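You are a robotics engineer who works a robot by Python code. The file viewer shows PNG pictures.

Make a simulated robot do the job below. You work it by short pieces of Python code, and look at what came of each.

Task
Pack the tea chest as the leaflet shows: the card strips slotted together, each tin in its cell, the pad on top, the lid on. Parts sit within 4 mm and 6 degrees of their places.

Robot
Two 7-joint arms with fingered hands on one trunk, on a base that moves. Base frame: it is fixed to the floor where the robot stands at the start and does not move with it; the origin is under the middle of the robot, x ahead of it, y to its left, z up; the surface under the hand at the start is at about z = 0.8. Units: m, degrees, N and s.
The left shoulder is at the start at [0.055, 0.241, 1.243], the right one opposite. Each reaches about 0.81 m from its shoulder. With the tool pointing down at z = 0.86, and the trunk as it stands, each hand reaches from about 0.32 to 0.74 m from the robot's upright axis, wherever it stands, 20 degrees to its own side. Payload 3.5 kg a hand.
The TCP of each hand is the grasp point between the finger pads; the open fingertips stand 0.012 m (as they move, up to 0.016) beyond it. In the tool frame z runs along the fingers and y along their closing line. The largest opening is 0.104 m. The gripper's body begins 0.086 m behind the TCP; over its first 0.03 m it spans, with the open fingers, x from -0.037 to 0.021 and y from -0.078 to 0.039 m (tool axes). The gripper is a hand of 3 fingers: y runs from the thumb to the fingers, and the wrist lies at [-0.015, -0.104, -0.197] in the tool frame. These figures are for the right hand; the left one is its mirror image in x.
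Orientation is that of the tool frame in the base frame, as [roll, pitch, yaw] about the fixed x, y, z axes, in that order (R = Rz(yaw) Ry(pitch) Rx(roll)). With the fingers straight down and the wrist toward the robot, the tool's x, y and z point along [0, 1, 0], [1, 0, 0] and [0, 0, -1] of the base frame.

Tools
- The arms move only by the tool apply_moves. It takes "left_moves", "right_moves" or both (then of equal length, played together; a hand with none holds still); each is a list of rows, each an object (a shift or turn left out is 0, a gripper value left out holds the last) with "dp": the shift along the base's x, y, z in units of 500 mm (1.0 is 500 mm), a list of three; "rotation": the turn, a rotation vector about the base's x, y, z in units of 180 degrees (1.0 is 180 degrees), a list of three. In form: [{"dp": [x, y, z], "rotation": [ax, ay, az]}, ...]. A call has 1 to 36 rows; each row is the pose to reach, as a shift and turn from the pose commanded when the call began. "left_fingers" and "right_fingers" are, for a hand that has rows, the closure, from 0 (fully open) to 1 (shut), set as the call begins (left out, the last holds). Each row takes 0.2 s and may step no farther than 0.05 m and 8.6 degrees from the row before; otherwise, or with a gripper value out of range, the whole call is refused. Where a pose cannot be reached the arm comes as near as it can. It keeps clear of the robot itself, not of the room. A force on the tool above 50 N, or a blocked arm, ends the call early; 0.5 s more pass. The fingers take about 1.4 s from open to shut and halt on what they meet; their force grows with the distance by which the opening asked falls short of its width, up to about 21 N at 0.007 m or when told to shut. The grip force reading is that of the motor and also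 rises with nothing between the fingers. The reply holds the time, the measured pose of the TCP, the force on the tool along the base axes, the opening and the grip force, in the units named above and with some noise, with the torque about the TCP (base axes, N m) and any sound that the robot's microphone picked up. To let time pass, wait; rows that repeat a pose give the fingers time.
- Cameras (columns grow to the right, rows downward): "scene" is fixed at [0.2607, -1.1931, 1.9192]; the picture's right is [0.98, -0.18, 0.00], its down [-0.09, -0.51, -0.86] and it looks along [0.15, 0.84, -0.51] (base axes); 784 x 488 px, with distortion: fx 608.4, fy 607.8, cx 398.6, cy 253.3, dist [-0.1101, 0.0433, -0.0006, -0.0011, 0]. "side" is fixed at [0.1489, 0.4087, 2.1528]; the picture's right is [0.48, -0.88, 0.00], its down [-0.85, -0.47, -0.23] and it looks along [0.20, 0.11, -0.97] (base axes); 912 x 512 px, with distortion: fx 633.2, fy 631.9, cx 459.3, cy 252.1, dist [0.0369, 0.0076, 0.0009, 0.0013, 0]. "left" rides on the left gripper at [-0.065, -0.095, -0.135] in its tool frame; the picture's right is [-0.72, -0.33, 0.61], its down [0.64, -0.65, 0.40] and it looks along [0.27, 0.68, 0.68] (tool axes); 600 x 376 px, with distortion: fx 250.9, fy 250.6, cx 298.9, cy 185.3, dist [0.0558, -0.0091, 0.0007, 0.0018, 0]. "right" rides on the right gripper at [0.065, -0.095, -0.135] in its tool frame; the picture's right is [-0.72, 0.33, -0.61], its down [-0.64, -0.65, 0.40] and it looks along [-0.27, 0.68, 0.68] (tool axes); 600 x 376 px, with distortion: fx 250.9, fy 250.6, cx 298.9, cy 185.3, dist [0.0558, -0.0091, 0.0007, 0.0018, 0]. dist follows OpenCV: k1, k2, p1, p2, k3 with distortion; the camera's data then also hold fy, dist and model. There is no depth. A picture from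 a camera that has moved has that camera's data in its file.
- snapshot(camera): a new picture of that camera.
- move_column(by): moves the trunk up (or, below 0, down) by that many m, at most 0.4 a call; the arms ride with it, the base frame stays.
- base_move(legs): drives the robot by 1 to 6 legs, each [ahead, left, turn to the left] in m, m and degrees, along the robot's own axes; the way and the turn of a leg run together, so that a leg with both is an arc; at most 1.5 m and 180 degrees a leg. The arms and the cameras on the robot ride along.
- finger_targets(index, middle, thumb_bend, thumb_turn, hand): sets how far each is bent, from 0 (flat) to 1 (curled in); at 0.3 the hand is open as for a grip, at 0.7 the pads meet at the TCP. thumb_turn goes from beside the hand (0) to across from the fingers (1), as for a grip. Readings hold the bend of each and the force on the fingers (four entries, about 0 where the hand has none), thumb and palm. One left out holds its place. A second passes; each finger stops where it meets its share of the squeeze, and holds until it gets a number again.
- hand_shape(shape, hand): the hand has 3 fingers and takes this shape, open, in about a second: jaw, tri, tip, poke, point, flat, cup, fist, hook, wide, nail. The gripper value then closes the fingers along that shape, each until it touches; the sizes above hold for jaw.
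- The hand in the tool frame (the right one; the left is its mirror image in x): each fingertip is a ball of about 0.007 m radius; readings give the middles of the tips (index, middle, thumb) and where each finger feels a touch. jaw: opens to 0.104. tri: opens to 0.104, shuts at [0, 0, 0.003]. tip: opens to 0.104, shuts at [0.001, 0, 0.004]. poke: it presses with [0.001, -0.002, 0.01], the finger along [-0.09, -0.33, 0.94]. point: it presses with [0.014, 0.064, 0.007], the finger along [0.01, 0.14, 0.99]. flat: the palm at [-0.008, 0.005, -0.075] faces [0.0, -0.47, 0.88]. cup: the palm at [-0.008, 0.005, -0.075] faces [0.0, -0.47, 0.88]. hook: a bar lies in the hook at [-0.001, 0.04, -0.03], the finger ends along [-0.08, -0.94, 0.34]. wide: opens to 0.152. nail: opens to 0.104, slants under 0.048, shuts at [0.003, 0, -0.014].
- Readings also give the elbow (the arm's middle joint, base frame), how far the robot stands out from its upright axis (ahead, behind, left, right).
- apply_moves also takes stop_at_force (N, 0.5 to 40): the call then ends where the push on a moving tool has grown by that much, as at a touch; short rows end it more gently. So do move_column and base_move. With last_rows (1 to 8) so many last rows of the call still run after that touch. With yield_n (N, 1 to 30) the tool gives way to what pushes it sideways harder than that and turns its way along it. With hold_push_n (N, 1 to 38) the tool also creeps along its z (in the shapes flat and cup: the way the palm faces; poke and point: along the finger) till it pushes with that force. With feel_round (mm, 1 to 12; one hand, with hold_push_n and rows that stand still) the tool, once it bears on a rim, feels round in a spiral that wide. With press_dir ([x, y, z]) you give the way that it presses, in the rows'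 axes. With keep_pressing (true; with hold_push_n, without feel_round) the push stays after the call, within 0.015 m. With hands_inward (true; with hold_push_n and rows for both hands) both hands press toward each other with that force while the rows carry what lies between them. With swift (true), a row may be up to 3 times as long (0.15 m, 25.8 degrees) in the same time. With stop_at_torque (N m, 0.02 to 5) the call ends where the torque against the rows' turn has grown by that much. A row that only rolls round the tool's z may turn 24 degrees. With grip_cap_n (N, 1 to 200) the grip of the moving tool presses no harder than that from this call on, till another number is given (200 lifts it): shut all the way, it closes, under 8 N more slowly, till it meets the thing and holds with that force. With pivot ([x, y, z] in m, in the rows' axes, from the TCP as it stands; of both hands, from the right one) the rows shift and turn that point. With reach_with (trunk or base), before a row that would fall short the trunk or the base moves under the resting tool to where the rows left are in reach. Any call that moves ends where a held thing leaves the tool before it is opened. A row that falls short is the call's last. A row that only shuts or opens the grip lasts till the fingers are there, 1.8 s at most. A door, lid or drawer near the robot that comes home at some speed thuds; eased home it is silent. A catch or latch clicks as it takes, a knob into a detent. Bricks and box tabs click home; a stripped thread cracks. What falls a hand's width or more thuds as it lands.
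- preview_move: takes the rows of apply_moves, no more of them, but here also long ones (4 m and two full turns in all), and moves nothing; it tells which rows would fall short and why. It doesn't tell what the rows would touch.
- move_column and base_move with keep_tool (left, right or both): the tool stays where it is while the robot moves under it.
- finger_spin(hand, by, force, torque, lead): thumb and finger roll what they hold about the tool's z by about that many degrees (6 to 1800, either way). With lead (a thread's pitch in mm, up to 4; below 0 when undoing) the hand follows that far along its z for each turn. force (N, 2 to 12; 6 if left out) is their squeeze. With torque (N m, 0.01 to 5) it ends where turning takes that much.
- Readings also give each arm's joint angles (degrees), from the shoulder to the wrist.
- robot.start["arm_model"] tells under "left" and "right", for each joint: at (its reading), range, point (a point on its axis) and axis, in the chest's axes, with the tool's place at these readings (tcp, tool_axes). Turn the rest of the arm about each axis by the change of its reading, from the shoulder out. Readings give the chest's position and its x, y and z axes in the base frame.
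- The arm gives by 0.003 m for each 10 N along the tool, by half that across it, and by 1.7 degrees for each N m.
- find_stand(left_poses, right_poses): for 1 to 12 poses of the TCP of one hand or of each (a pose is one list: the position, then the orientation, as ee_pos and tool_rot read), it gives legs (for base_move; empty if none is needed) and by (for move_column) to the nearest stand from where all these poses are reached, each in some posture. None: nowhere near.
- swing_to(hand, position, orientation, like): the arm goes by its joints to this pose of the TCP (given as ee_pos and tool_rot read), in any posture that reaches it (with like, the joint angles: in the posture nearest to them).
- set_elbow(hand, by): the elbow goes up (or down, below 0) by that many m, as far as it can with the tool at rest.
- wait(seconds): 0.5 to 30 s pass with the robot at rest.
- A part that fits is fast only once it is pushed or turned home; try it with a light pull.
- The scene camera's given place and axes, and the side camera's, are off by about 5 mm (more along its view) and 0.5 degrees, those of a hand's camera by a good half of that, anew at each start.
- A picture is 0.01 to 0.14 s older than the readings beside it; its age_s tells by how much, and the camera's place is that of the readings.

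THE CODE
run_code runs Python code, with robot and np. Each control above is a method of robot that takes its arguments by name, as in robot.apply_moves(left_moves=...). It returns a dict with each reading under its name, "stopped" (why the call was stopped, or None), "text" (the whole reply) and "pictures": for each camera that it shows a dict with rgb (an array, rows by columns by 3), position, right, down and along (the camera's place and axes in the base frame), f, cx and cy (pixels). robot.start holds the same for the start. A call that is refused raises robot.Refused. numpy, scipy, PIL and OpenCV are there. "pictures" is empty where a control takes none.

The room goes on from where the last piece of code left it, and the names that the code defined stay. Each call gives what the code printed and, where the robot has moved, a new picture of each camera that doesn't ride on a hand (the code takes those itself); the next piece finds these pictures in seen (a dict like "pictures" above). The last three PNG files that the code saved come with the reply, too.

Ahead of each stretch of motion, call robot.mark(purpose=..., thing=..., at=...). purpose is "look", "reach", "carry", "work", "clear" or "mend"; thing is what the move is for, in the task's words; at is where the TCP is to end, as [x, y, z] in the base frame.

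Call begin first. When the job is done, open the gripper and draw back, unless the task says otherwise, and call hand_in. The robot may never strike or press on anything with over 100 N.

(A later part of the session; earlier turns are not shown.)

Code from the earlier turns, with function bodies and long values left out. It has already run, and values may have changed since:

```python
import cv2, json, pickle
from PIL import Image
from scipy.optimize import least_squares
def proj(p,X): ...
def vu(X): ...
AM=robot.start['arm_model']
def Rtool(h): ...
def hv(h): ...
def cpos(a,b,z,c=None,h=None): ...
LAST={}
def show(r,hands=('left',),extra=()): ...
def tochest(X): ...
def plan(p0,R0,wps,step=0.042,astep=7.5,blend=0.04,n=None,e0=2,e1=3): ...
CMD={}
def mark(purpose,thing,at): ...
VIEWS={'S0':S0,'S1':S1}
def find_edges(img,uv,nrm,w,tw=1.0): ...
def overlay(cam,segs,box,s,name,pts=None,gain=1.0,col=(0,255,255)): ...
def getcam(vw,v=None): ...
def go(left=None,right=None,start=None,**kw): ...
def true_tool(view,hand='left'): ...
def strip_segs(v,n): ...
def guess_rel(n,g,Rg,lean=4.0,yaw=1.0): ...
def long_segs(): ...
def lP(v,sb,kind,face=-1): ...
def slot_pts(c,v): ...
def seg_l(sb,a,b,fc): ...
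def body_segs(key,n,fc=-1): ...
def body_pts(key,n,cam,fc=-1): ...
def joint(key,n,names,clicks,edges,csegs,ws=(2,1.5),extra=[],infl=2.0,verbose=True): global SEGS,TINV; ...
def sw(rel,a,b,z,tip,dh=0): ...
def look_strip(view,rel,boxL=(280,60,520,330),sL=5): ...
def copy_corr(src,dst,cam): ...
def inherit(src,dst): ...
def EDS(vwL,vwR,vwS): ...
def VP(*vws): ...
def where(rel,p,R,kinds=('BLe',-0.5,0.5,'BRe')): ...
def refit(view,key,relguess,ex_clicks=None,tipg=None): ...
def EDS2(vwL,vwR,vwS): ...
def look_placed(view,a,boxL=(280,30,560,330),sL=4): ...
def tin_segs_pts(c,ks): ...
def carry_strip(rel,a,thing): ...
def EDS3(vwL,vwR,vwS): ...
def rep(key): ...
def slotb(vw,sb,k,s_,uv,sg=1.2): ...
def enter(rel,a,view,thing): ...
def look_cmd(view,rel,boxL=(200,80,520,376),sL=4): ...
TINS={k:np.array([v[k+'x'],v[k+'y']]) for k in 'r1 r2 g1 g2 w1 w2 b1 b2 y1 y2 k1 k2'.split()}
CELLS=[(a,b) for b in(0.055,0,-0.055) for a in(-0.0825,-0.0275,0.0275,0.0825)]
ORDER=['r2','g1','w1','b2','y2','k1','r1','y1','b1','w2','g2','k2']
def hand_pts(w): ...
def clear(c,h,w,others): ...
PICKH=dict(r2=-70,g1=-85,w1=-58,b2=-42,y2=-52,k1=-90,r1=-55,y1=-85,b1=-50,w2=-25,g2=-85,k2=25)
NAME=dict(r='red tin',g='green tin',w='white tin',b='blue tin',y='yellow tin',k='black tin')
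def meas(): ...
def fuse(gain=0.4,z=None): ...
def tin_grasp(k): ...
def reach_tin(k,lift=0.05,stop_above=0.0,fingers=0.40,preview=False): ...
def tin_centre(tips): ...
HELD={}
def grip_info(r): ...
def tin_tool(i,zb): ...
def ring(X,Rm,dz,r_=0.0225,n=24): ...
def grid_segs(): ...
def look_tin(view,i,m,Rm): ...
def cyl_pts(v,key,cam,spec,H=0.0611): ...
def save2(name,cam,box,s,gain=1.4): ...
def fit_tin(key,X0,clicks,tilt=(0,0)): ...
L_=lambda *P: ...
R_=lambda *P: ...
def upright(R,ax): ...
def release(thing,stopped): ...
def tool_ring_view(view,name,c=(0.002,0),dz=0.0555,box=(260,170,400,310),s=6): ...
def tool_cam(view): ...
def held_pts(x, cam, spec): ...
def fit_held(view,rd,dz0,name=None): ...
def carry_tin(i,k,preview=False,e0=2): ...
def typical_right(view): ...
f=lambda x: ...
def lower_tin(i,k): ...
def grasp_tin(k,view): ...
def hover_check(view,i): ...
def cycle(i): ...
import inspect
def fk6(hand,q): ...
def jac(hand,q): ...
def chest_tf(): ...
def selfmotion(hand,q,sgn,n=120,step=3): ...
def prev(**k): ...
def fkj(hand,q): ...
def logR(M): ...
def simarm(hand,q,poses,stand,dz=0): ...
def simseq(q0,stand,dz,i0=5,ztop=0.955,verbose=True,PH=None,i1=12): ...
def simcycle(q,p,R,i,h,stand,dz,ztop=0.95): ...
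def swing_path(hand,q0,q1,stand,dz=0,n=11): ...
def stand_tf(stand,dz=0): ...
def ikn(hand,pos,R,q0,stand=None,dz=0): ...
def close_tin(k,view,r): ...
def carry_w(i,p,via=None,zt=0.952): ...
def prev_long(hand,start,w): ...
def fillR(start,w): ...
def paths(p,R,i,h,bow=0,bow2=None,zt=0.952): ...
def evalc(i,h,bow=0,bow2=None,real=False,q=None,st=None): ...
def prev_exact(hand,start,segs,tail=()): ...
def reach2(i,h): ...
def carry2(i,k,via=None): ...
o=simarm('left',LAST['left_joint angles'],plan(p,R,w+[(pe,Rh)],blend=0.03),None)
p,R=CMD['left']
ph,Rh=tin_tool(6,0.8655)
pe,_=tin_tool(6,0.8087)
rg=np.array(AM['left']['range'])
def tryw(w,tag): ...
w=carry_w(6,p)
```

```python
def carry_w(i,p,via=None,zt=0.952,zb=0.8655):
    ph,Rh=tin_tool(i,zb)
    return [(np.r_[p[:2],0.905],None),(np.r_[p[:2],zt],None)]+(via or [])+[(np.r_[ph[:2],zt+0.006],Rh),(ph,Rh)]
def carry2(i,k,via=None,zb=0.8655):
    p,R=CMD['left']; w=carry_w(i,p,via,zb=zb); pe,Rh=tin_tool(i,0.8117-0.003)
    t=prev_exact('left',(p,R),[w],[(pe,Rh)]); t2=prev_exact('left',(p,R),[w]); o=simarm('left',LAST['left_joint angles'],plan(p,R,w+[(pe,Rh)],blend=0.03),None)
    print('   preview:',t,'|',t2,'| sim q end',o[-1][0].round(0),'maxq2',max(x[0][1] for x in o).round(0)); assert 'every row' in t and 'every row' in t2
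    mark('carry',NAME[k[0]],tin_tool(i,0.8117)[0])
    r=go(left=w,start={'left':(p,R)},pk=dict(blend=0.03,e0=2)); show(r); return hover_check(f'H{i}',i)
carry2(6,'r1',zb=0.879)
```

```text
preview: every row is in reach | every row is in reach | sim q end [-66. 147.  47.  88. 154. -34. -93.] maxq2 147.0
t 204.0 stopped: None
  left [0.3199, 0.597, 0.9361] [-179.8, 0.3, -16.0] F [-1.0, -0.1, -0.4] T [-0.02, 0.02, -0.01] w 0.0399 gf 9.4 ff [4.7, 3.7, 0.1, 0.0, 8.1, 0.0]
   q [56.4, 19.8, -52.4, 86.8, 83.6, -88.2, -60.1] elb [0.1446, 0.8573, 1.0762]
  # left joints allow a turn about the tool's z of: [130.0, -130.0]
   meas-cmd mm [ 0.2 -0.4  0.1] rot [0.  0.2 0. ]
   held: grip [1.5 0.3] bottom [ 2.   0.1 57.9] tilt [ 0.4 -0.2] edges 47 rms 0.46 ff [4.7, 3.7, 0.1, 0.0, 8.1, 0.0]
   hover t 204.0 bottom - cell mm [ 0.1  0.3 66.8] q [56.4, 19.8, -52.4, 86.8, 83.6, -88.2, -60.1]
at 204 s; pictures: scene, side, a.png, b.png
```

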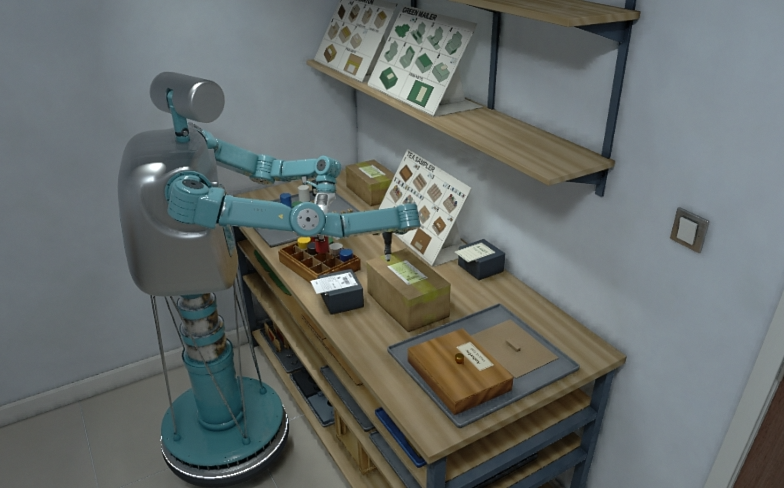

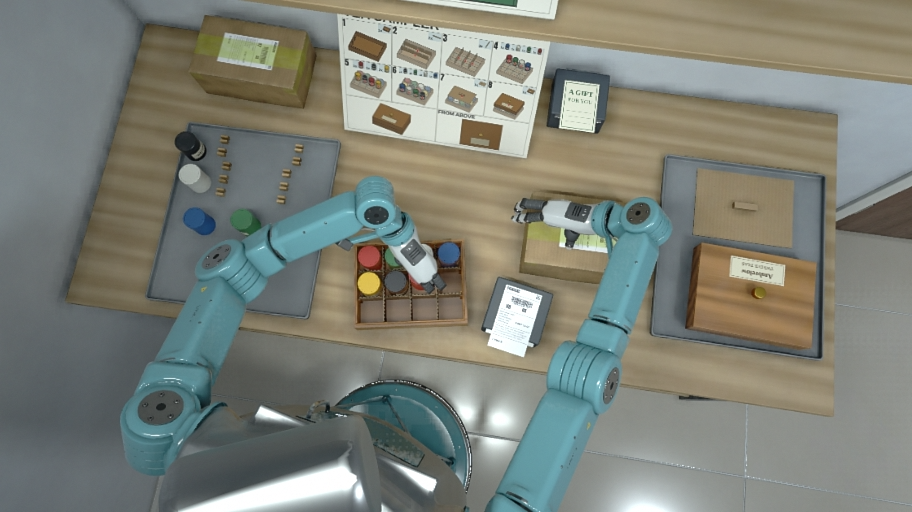

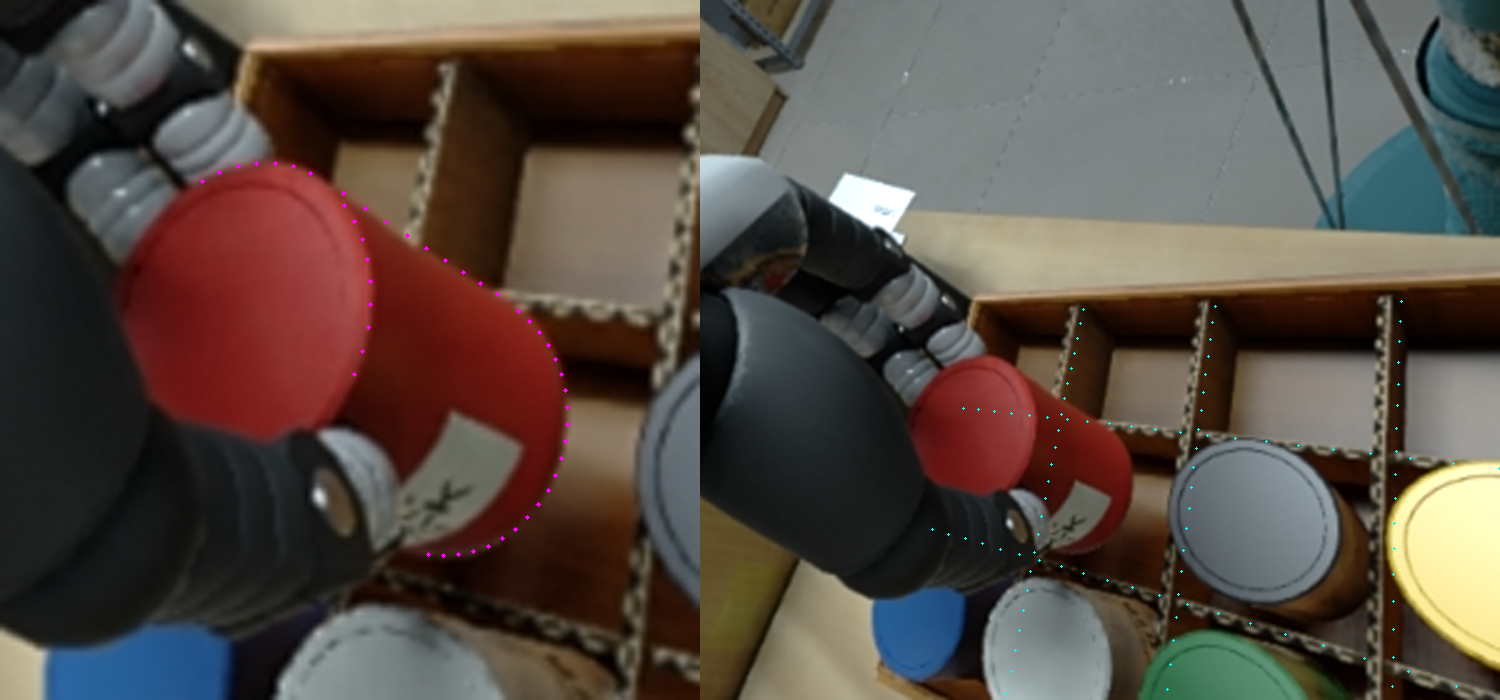

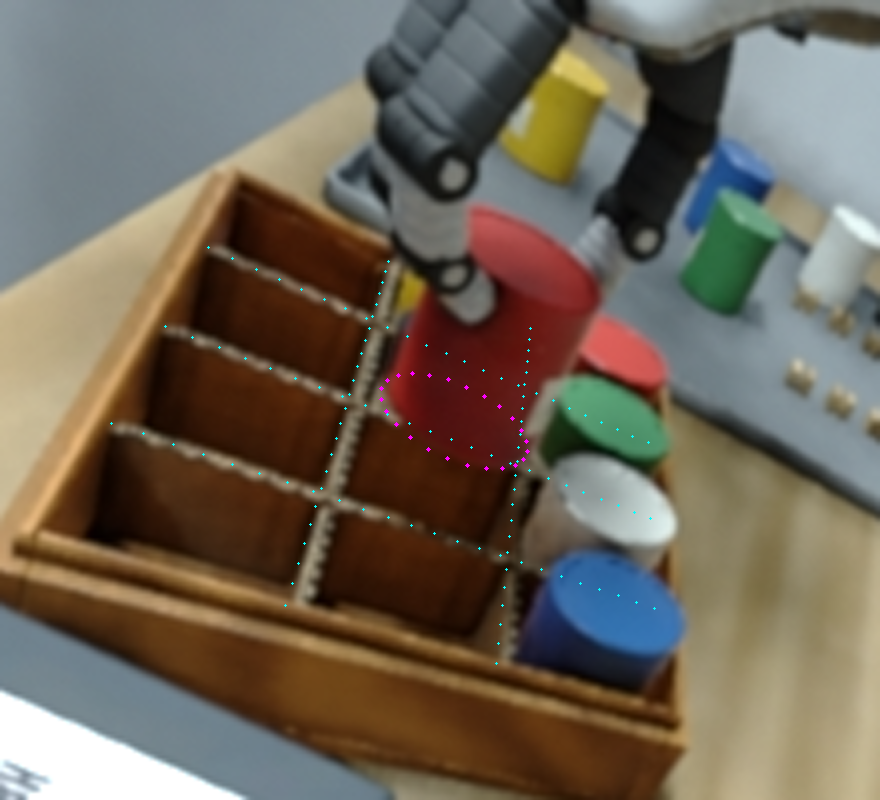

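```python
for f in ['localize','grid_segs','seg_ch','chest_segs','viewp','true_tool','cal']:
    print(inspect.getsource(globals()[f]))
print(CELLS)
for vw in('H1','H2','H3','H5','H6'):
    if vw in VIEWS:
        c=getcam((vw,'left')); overlay(c,grid_segs(),(300,150,560,376),3,f'x_{vw}.png',gain=1.3)
Image.fromarray(np.hstack([np.array(Image.open(f'x_{v}.png')) for v in('H2','H3')])).save('a.png')
Image.fromarray(np.hstack([np.array(Image.open(f'x_{v}.png')) for v in('H5','H6')])).save('b.png')
```

```text
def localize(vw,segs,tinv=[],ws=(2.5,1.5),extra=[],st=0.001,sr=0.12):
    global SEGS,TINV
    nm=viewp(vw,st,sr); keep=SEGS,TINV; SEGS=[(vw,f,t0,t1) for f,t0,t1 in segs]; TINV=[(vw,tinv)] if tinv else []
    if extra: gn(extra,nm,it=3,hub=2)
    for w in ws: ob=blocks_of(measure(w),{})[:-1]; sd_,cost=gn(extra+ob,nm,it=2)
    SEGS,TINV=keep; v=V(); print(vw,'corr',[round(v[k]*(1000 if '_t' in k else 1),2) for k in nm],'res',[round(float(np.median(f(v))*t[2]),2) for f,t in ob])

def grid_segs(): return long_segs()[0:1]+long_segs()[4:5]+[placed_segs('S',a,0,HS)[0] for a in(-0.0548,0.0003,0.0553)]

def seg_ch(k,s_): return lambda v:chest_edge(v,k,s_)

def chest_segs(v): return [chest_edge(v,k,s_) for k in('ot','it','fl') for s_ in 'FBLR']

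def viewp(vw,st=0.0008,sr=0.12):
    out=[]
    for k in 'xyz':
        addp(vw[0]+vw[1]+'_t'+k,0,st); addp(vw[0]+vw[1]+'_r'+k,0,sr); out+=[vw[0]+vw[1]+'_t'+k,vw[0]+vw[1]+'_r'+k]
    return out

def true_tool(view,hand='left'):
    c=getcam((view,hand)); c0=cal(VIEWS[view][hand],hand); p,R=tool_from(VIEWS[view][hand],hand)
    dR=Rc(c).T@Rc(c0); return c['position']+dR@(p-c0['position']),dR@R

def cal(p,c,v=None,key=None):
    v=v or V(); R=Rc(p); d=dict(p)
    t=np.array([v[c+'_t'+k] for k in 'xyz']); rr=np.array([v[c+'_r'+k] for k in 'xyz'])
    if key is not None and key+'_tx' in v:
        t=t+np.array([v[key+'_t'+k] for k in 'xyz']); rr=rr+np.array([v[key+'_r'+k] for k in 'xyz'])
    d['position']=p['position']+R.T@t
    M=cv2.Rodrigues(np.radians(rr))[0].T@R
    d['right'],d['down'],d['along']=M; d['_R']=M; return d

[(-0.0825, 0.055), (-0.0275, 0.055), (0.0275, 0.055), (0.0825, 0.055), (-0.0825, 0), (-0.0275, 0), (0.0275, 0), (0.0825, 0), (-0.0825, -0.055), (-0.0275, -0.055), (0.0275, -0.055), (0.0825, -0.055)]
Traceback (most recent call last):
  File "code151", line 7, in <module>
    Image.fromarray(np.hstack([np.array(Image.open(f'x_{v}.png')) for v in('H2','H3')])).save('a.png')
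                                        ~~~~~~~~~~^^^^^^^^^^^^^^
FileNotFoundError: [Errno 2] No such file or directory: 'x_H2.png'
at 204 s; pictures: x_H3.png, x_H5.png, x_H6.png
```

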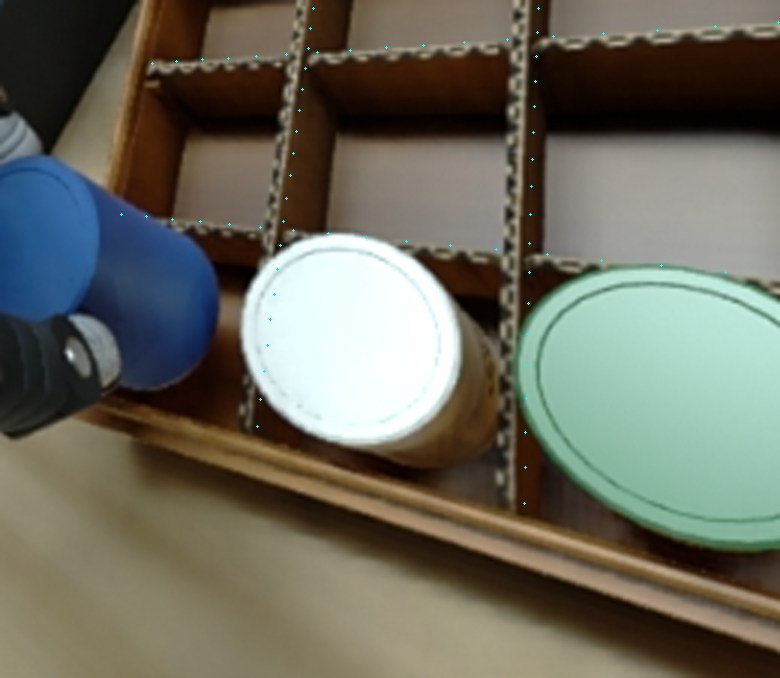

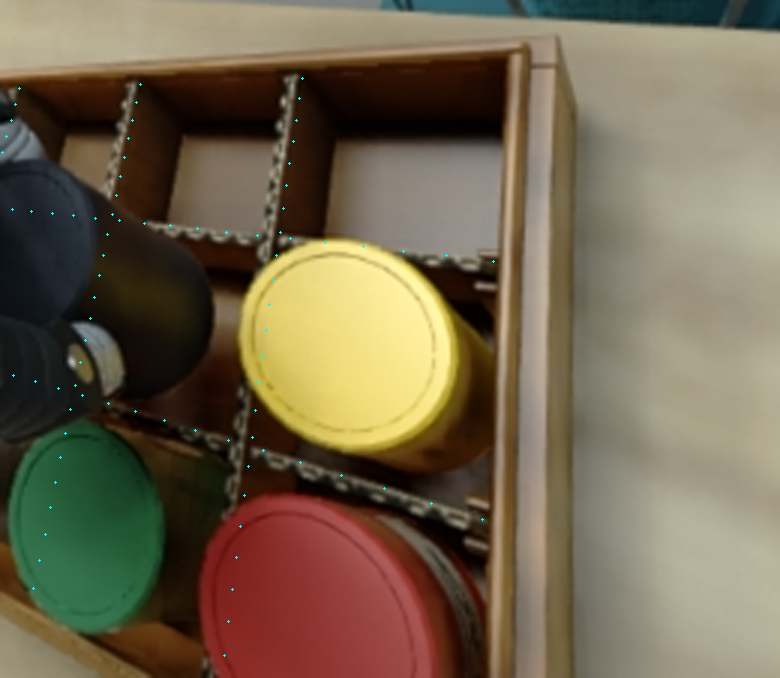

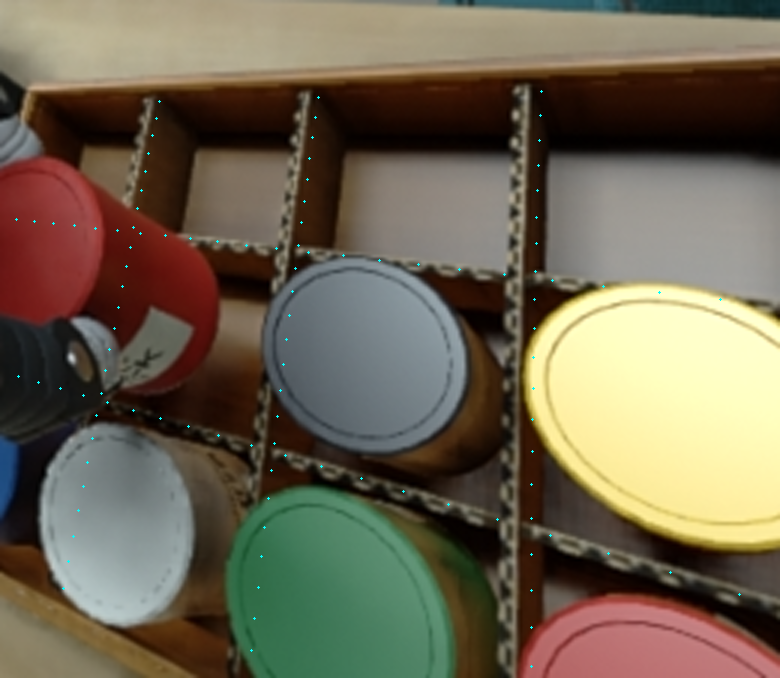

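```python
def rect(cam,z,A=(-0.125,0.125),B=(-0.1,0.1),res=0.00025):
    aa=np.arange(A[0],A[1],res); bb=np.arange(B[1],B[0],-res); AA,BB=np.meshgrid(aa,bb)
    o=cpos(0,0,z); ea=cpos(1,0,z)-o; eb=cpos(0,1,z)-o
    X=o+AA.reshape(-1,1)*ea+BB.reshape(-1,1)*eb
    uv=proj(cam,X).reshape(AA.shape+(2,)).astype(np.float32)
    return cv2.remap(cam['rgbf'].astype(np.float32),uv[...,0],uv[...,1],cv2.INTER_CUBIC),aa,bb
def strip_centres(cam,sa,sb):
    im,aa,bb=rect(cam,0.8515); g=im.min(2); out=[]
    for a0,b0,b1 in sa:
        pr=g[(bb>b0)&(bb<b1)].mean(0); m=np.abs(aa-a0)<0.0055; x=pr[m]; x=np.clip(x-np.percentile(x,35),0,None); out.append(round(((aa[m]*x).sum()/x.sum()-a0)*1000,1))
    o2=[]
    for b0,a0,a1 in sb:
        pr=g[:,(aa>a0)&(aa<a1)].mean(1); m=np.abs(bb-b0)<0.0055; x=pr[m]; x=np.clip(x-np.percentile(x,35),0,None); o2.append(round(((bb[m]*x).sum()/x.sum()-b0)*1000,1))
    return out,o2
def draw_rect(cam,z,name,circ=(),gain=1.4,**k):
    im,aa,bb=rect(cam,z,**k); im=np.clip(255*(np.clip(im,0,255)/255)**(1/gain),0,255).astype(np.uint8).copy(); res=aa[1]-aa[0]
    px=lambda a,b:(int(round((a-aa[0])/res)),int(round((bb[0]-b)/res)))
    for a in(-0.055,0,0.055):
        for b in np.arange(-0.08,0.081,0.005): cv2.circle(im,px(a,b),1,(0,255,255),-1)
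    for b in(-0.0275,0.0275):
        for a in np.arange(-0.108,0.109,0.005): cv2.circle(im,px(a,b),1,(0,255,255),-1)
    for a,b,r_ in circ:
        for t in np.radians(np.arange(0,360,10)): cv2.circle(im,px(a+r_*np.cos(t),b+r_*np.sin(t)),1,(255,0,255),-1)
    if name: Image.fromarray(im).save(name)
    return im
c=getcam(('H6','left')); draw_rect(c,0.8515,'a.png')
print(strip_centres(c,[(-0.055,-0.075,-0.04),(0,-0.075,-0.04),(0.055,-0.075,-0.045)],[(-0.0275,0.005,0.02),(0.0275,0.005,0.03)]))
c=getcam(('H6','right')); draw_rect(c,0.8515,'b.png')
print(strip_centres(c,[(-0.055,-0.075,-0.04),(0,-0.075,-0.04),(0.055,-0.075,-0.045)],[(-0.0275,0.06,0.1),(0.0275,0.06,0.1)]))
```

```text
([np.float64(1.3), np.float64(3.0), np.float64(3.0)], [np.float64(-2.5), np.float64(2.5)])
([np.float64(-1.7), np.float64(-1.2), np.float64(-0.8)], [np.float64(1.6), np.float64(0.8)])
at 204 s; pictures: a.png, b.png
```

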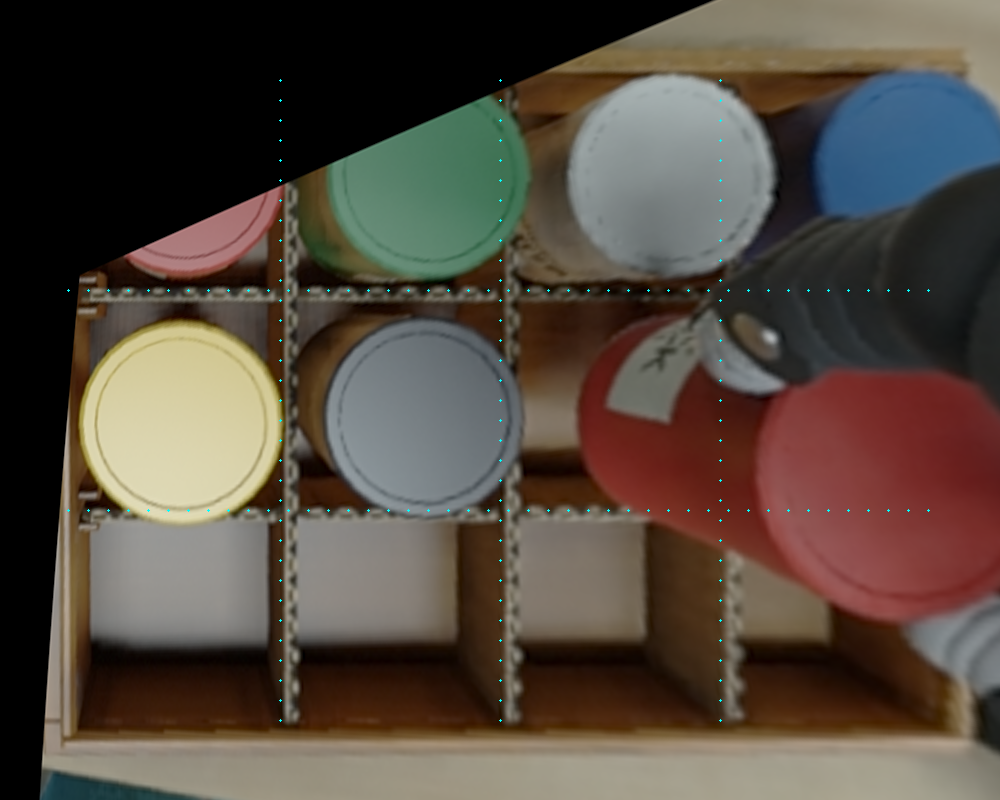

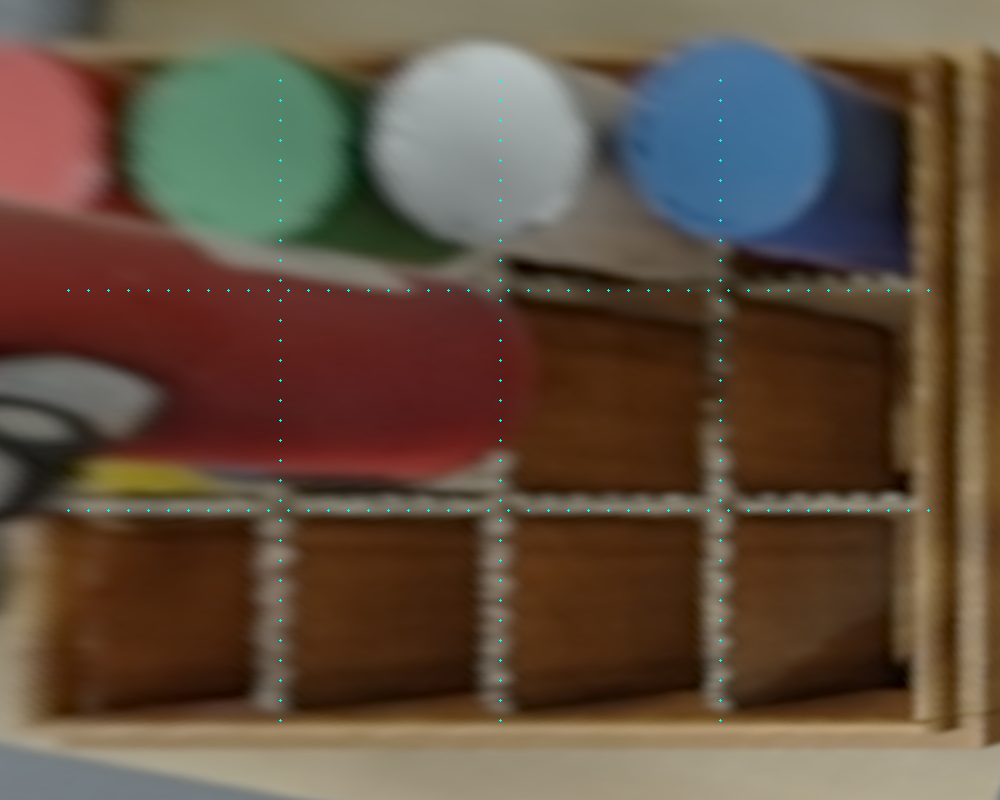

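```python
def circ_fit(cam,a,b,z=0.8728,r0=0.0227,angs=None):
    x=np.array([a,b]); angs=np.radians(np.arange(0,360,8) if angs is None else angs)
    P=lambda x,r:np.array([cpos(x[0]+r*np.cos(t),x[1]+r*np.sin(t),z) for t in angs])
    for w in(6,4,2.5):
        uv=proj(cam,P(x,r0)); nr=proj(cam,P(x,r0+0.001))-uv; nr/=np.linalg.norm(nr,axis=1,keepdims=True)
        off,mag,ok=find_edges(cam['rgbf'],uv,nr,w); ok&=mag>5; q=uv+nr*off[:,None]
        f=lambda y:((proj(cam,P(y,r0))-q)*nr).sum(1)[ok]
        x=least_squares(f,x,x_scale=1e-3,loss='soft_l1',f_scale=0.5).x
    return x,ok.sum(),np.sqrt(np.mean(f(x)**2))
c=getcam(('H6','left')); pt,Rt=true_tool('H6'); print('hanging',((tochest(pt+Rt@HELD['bot'])[:2]-CELLS[6])*1000).round(1))
cs=[]
for i in(2,4,5):
    x,n,rm=circ_fit(c,CELLS[i][0]+0.002,CELLS[i][1]-0.001); print(i,((x-CELLS[i])*1000).round(1),n,round(rm,2)); cs.append((*x,0.0227))
draw_rect(c,0.8728,'a.png',cs);
```

```text
hanging [ 1.  -0.7]
2 [ 3.  -1.9] 44 0.55
4 [ 2.2 -2.7] 45 0.59
5 [ 2.9 -1.9] 45 0.99
at 204 s; pictures: a.png
```

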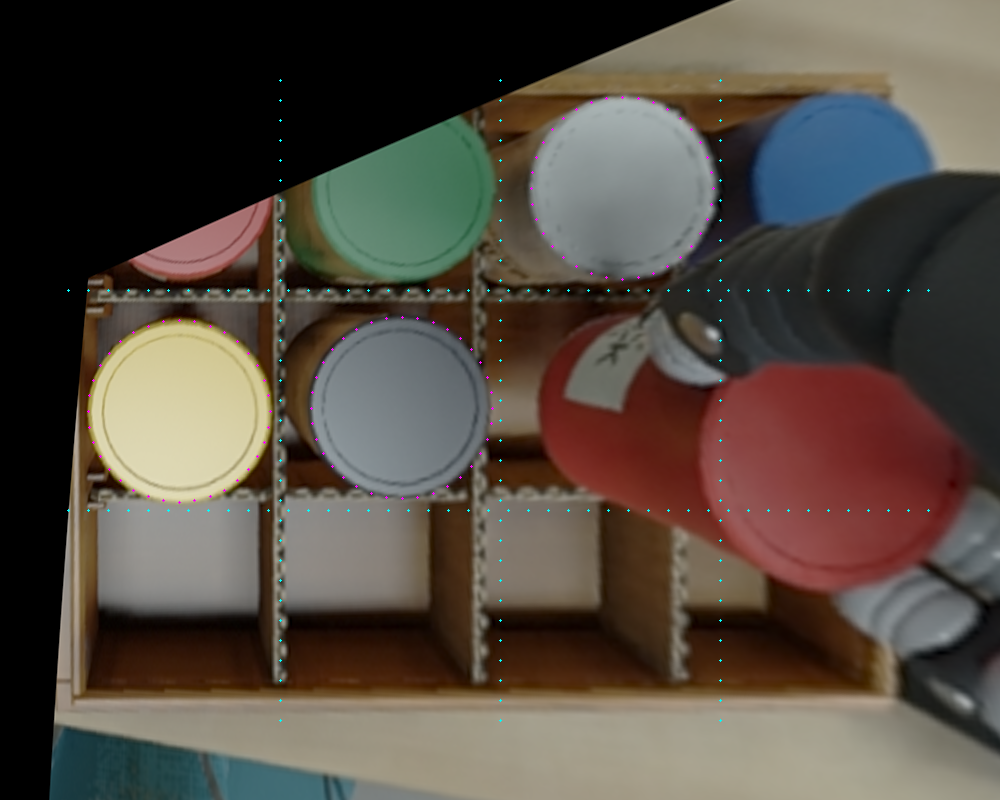

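```python
def lower2(i,k,da=0.0008,db=0):
    p,R=CMD['left']; bot,ax=HELD['bot'],HELD['ax']; a,b=CELLS[i]; a+=0.0003+da; b+=db
    tilt=np.degrees(np.arccos(-(R@ax)[2])); Ru=upright(R,ax) if tilt>1.5 else R
    zb=(p+R@bot)[2]
    w=[(cpos(a,b,max(zb-0.006,0.8585))-Ru@bot,Ru),(cpos(a,b,0.8117-0.0025)-Ru@bot,Ru)]
    pk=dict(step=0.006,astep=2.5,blend=0.002,e0=1,e1=1)
    t=prev(left=w,start={'left':(p,R)},pk=pk); assert 'every row' in t,t
    mark('carry',NAME[k[0]],w[-1][0])
    r=go(left=w,start={'left':(p,R)},pk=pk,stop_at_force=4)
    m,Rm=meas(); X=m+Rm@bot; e=(tochest(X)-np.r_[CELLS[i],0.8117])*1000
    print('   lowered t',r['time_s'],'stopped',bool(r['stopped']),'bottom-cell mm',e.round(1),'F',r['left_ft_force'],'ff',r['left_finger forces'])
    assert abs(e[2])<3,'not on the floor'
    release(NAME[k[0]],bool(r['stopped']))
lower2(6,'r1')
for h in(-125,-115,-106): evalc(7,h,real=True)
```

```text
lowered t 207.1 stopped False bottom-cell mm [ 2.9 -0.4 -1.2] F [0.7, 1.4, 3.0] ff [5.2, 3.2, 0.1, 0.1, 8.3, 0.0]
   released; meas-cmd [ 0.7 -0.6  0.5] F [-0.5, -0.2, -0.6] w 0.0588 t 208.5
h -125 bow 0,None pick [  23.   75.  -38.   89.  105.  -92. -128.] end [ 56.   8. -57.  66.  79. -80. -71.] maxq2 82 mg 17 j6 u 1.01 n 15,18 | every row is in reach
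h -115 bow 0,None pick [  18.   77.  -36.   89.  110.  -86. -123.] end [ 56.   8. -56.  66.  78. -81. -71.] maxq2 86 mg 20 j6 u 1.01 n 15,18 | every row is in reach
h -106 bow 0,None pick [  13.   80.  -34.   90.  115.  -80. -118.] end [ 55.   8. -56.  66.  78. -81. -71.] maxq2 91 mg 22 j6 u 1.02 n 15,18 | every row is in reach
at 209 s; pictures: scene, side
```

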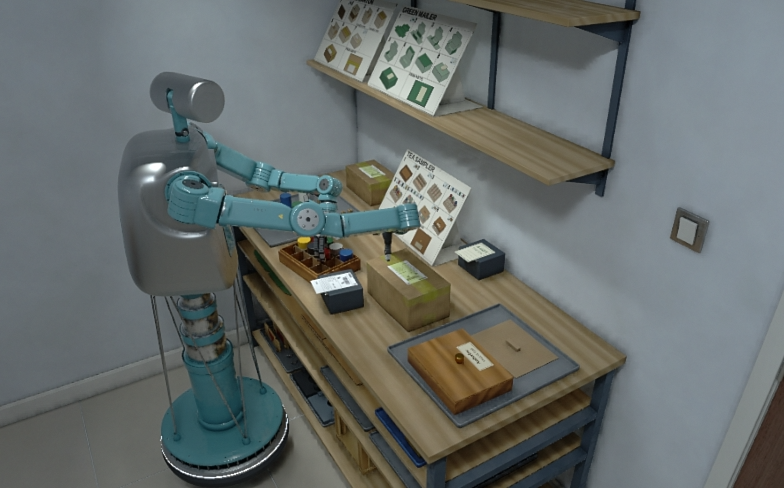

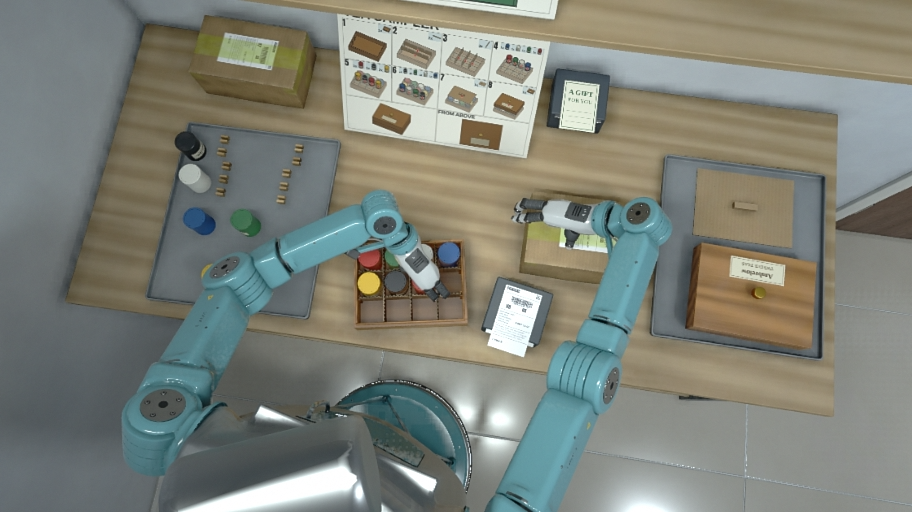

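```python
print(LAST['left_finger forces'],LAST['left_bend'])
reach2(7,-112)
carry2(7,'y1')
c=getcam(('H7','left')); pt,Rt=true_tool('H7'); print('hanging',((tochest(pt+Rt@HELD['bot'])[:2]-CELLS[7])*1000).round(1))
for i in(3,5,6):
    x,n,rm=circ_fit(c,CELLS[i][0]+0.002,CELLS[i][1]-0.001); print(i,((x-CELLS[i])*1000).round(1),n,round(rm,2))
draw_rect(c,0.8515,'c.png');
```

```text
[0.0, 0.0, 0.1, 0.1, 0.1, 0.0] [0.47, 0.46, 0.49, 1.0]
   meas-cmd mm [-1.1 -0.1 -0.2] rot [-0.1 -0.   0.2]
   at tin t 212.1 None err mm [-1.1 -0.1 -0.2] ff [0.0, 0.0, 0.1, 0.0, 0.0, 0.1] q [15.7, 78.6, -34.5, 89.8, 112.1, -83.5, -121.4]
   closed t 213.2 w 0.0416 gf 8.9
   held: grip [2.9 1.4] bottom [ 2.9  0.8 55. ] tilt [ 0.  -0.6] edges 47 rms 0.38 ff [4.6, 2.0, 0.0, 0.0, 6.7, 0.0]
   preview: every row is in reach | every row is in reach | sim q end [ 55.   9. -56.  67.  78. -81. -71.] maxq2 89.0
t 217.1 stopped: None
  left [0.3473, 0.5475, 0.9228] [179.7, -0.4, -16.3] F [-0.5, 0.2, -0.3] T [0.01, 0.04, -0.01] w 0.0386 gf 6.5 ff [4.0, 2.6, 0.1, 0.1, 5.9, 0.0]
   q [59.4, 10.0, -54.7, 74.0, 80.8, -85.3, -63.5] elb [0.1716, 0.8084, 1.081]
  # left joints allow a turn about the tool's z of: [60.0, -140.0]
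   meas-cmd mm [-0.2 -2.9  2. ] rot [-0.4 -0.2 -0.3]
   held: grip [3.4 0.7] bottom [ 3.4  0.9 56.1] tilt [-0.   0.1] edges 47 rms 0.42 ff [4.0, 2.6, 0.1, 0.1, 5.9, 0.0]
   hover t 217.1 bottom - cell mm [ 3.4 -1.4 55.2] q [59.4, 10.0, -54.7, 74.0, 80.8, -85.3, -63.5]
hanging [ 3.9 -2.2]
3 [ 2.6 -1.3] 45 0.49
5 [ 1.9 -2.3] 42 1.56
6 [ 3.5 -2.4] 45 0.96
at 217 s; pictures: scene, side, a.png, b.png, c.png
```

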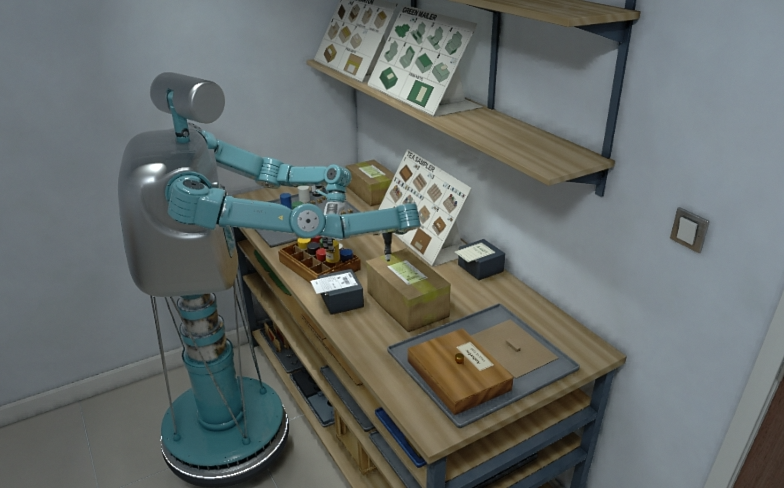

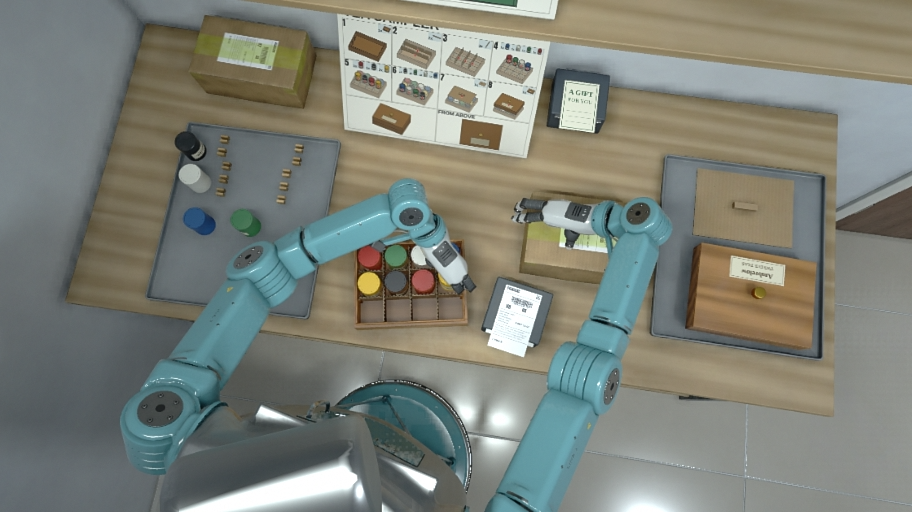

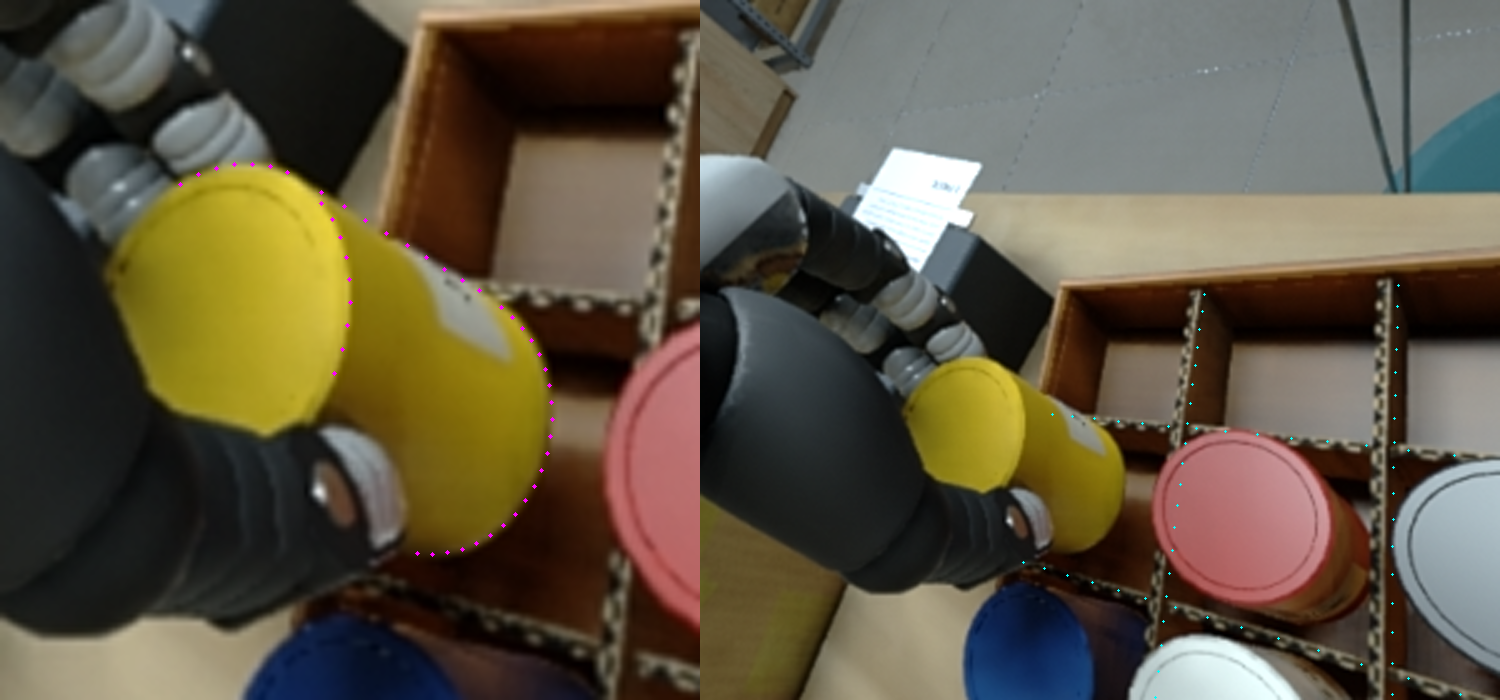

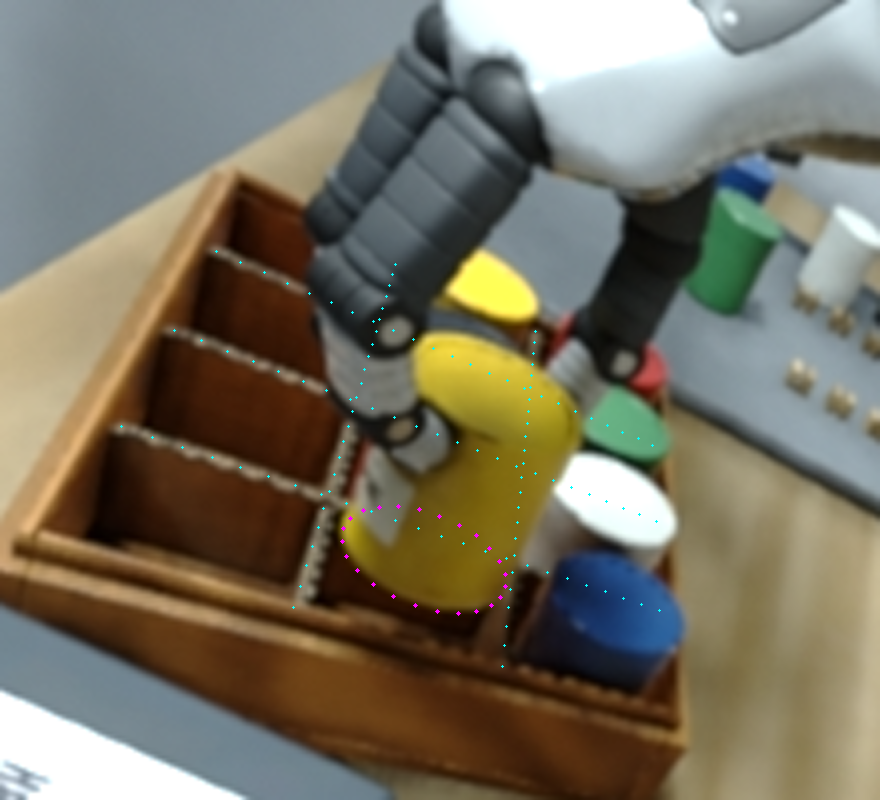

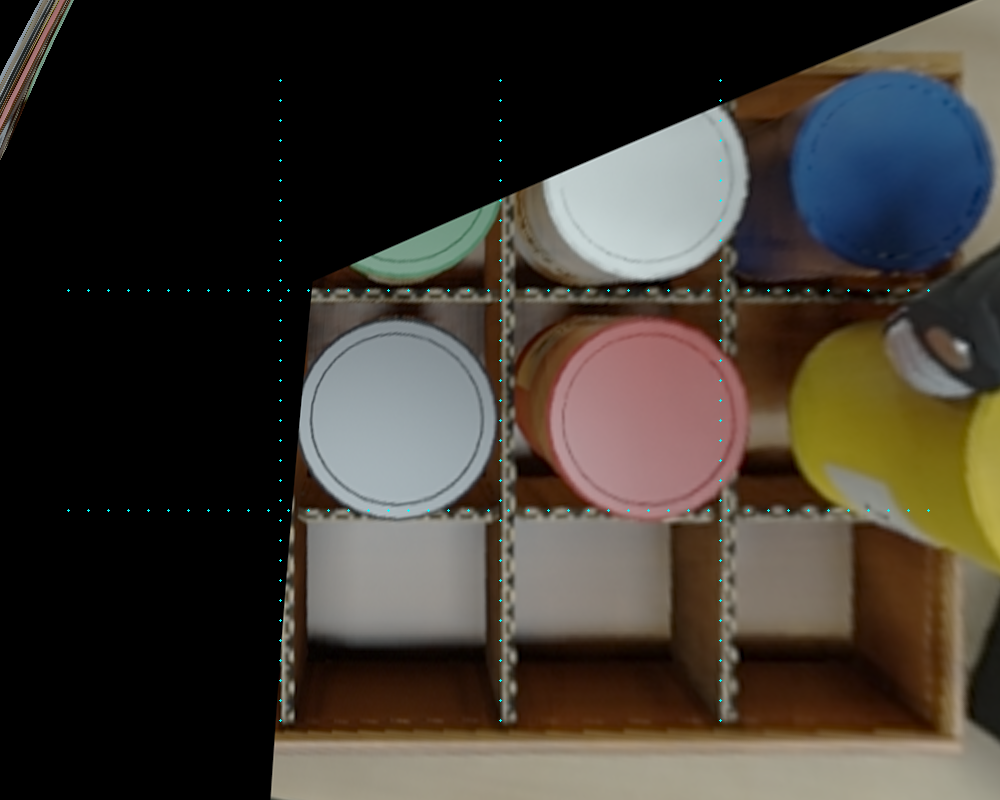

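```python
lower2(7,'y1',da=0,db=0)
for h in(-100,-90,-80,-65): evalc(8,h,real=True)
```

```text
lowered t 220.3 stopped True bottom-cell mm [ 1.1  0.  -0. ] F [-0.3, 0.5, 1.7] ff [4.5, 3.1, 0.0, 0.1, 7.1, 0.0]
   released; meas-cmd [ 0.4 -0.3  2.2] F [-0.7, 0.6, 0.3] w 0.0619 t 221.6
h -100 bow 0,None pick [  50.   56.  -39.   36.   93. -104. -135.] end [ 34.  43. -51. 115.  75. -70. -47.] maxq2 72 mg 5 j6 u 0.99 n 18,17 | every row is in reach
h -90 bow 0,None pick [  44.   59.  -34.   42.   98. -100. -125.] end [ 33.  43. -50. 115.  75. -71. -47.] maxq2 75 mg 11 j6 u 0.99 n 18,17 | every row is in reach
h -80 bow 0,None pick [  37.   62.  -30.   48.  103.  -93. -116.] end [ 33.  43. -49. 115.  75. -71. -47.] maxq2 78 mg 18 j6 u 1.00 n 18,17 | every row is in reach
h -65 bow 0,None pick [  25.   67.  -23.   57.  110.  -82. -102.] end [ 32.  42. -48. 115.  74. -72. -47.] maxq2 83 mg 20 j4 u 1.01 n 18,17 | every row is in reach
at 222 s; pictures: scene, side
```

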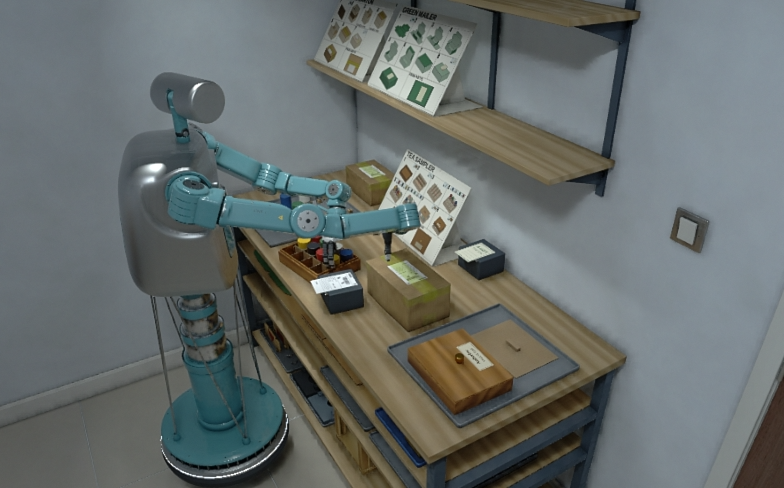

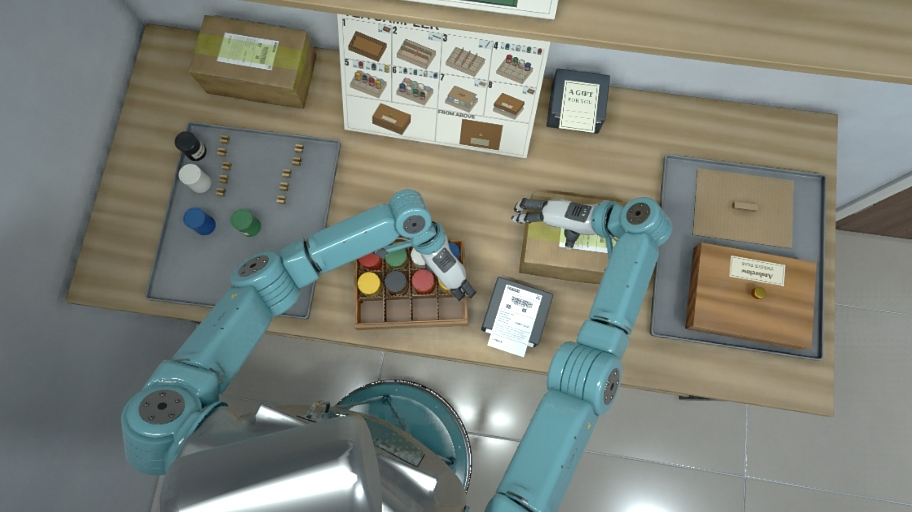

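```python
def rel_check(i,nb):
    c=getcam((f'H{i}','left')); pt,Rt=true_tool(f'H{i}'); print('hanging',((tochest(pt+Rt@HELD['bot'])[:2]-CELLS[i])*1000).round(1))
    for j in nb:
        x,n,rm=circ_fit(c,CELLS[j][0]+0.0015,CELLS[j][1]-0.001); print('  tin',j,((x-CELLS[j])*1000).round(1),n,round(rm,2))
    draw_rect(c,0.8515,'c.png')
reach2(8,-80)
carry2(8,'b1'); rel_check(8,[4])
```

```text
meas-cmd mm [ 0.  -0.8  0. ] rot [-0.   0.2 -0. ]
   at tin t 225.7 None err mm [ 0.  -0.8  0. ] ff [0.1, 0.1, 0.0, 0.1, 0.0, 0.1] q [35.8, 61.8, -27.6, 48.6, 101.8, -93.9, -114.9]
   closed t 226.9 w 0.04 gf 8.6
   held: grip [2.2 0.1] bottom [ 2.4 -0.5 55.9] tilt [ 0.2 -0.6] edges 40 rms 0.45 ff [4.6, 3.3, 0.1, 0.0, 8.0, 0.0]
   preview: every row is in reach | every row is in reach | sim q end [ 32.  42. -48. 115.  74. -72. -47.] maxq2 77.0
t 230.4 stopped: None
  left [0.215, 0.662, 0.922] [-179.9, 0.1, 0.2] F [0.5, 0.2, -0.9] T [-0.01, 0.01, -0.03] w 0.0395 gf 8.7 ff [4.6, 3.3, 0.0, 0.0, 8.0, 0.1]
   q [37.9, 43.8, -46.1, 121.6, 78.7, -77.4, -39.3] elb [0.0343, 0.9612, 1.0596]
  # left joints allow a turn about the tool's z of: [180.0, -130.0]
   meas-cmd mm [0.8 1.3 1.3] rot [0.2 0.  0.2]
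   held: grip [ 2.3 -0.1] bottom [ 2.3 -1.1 55.8] tilt [-0.1 -1. ] edges 46 rms 0.5 ff [4.6, 3.3, 0.0, 0.0, 8.0, 0.1]
   hover t 230.4 bottom - cell mm [-1.2  1.6 55.2] q [37.9, 43.8, -46.1, 121.6, 78.7, -77.4, -39.3]
hanging [-0.2  1.2]
  tin 4 [ 2.1 -0.8] 35 0.83
at 230 s; pictures: scene, side, a.png, b.png, c.png
```

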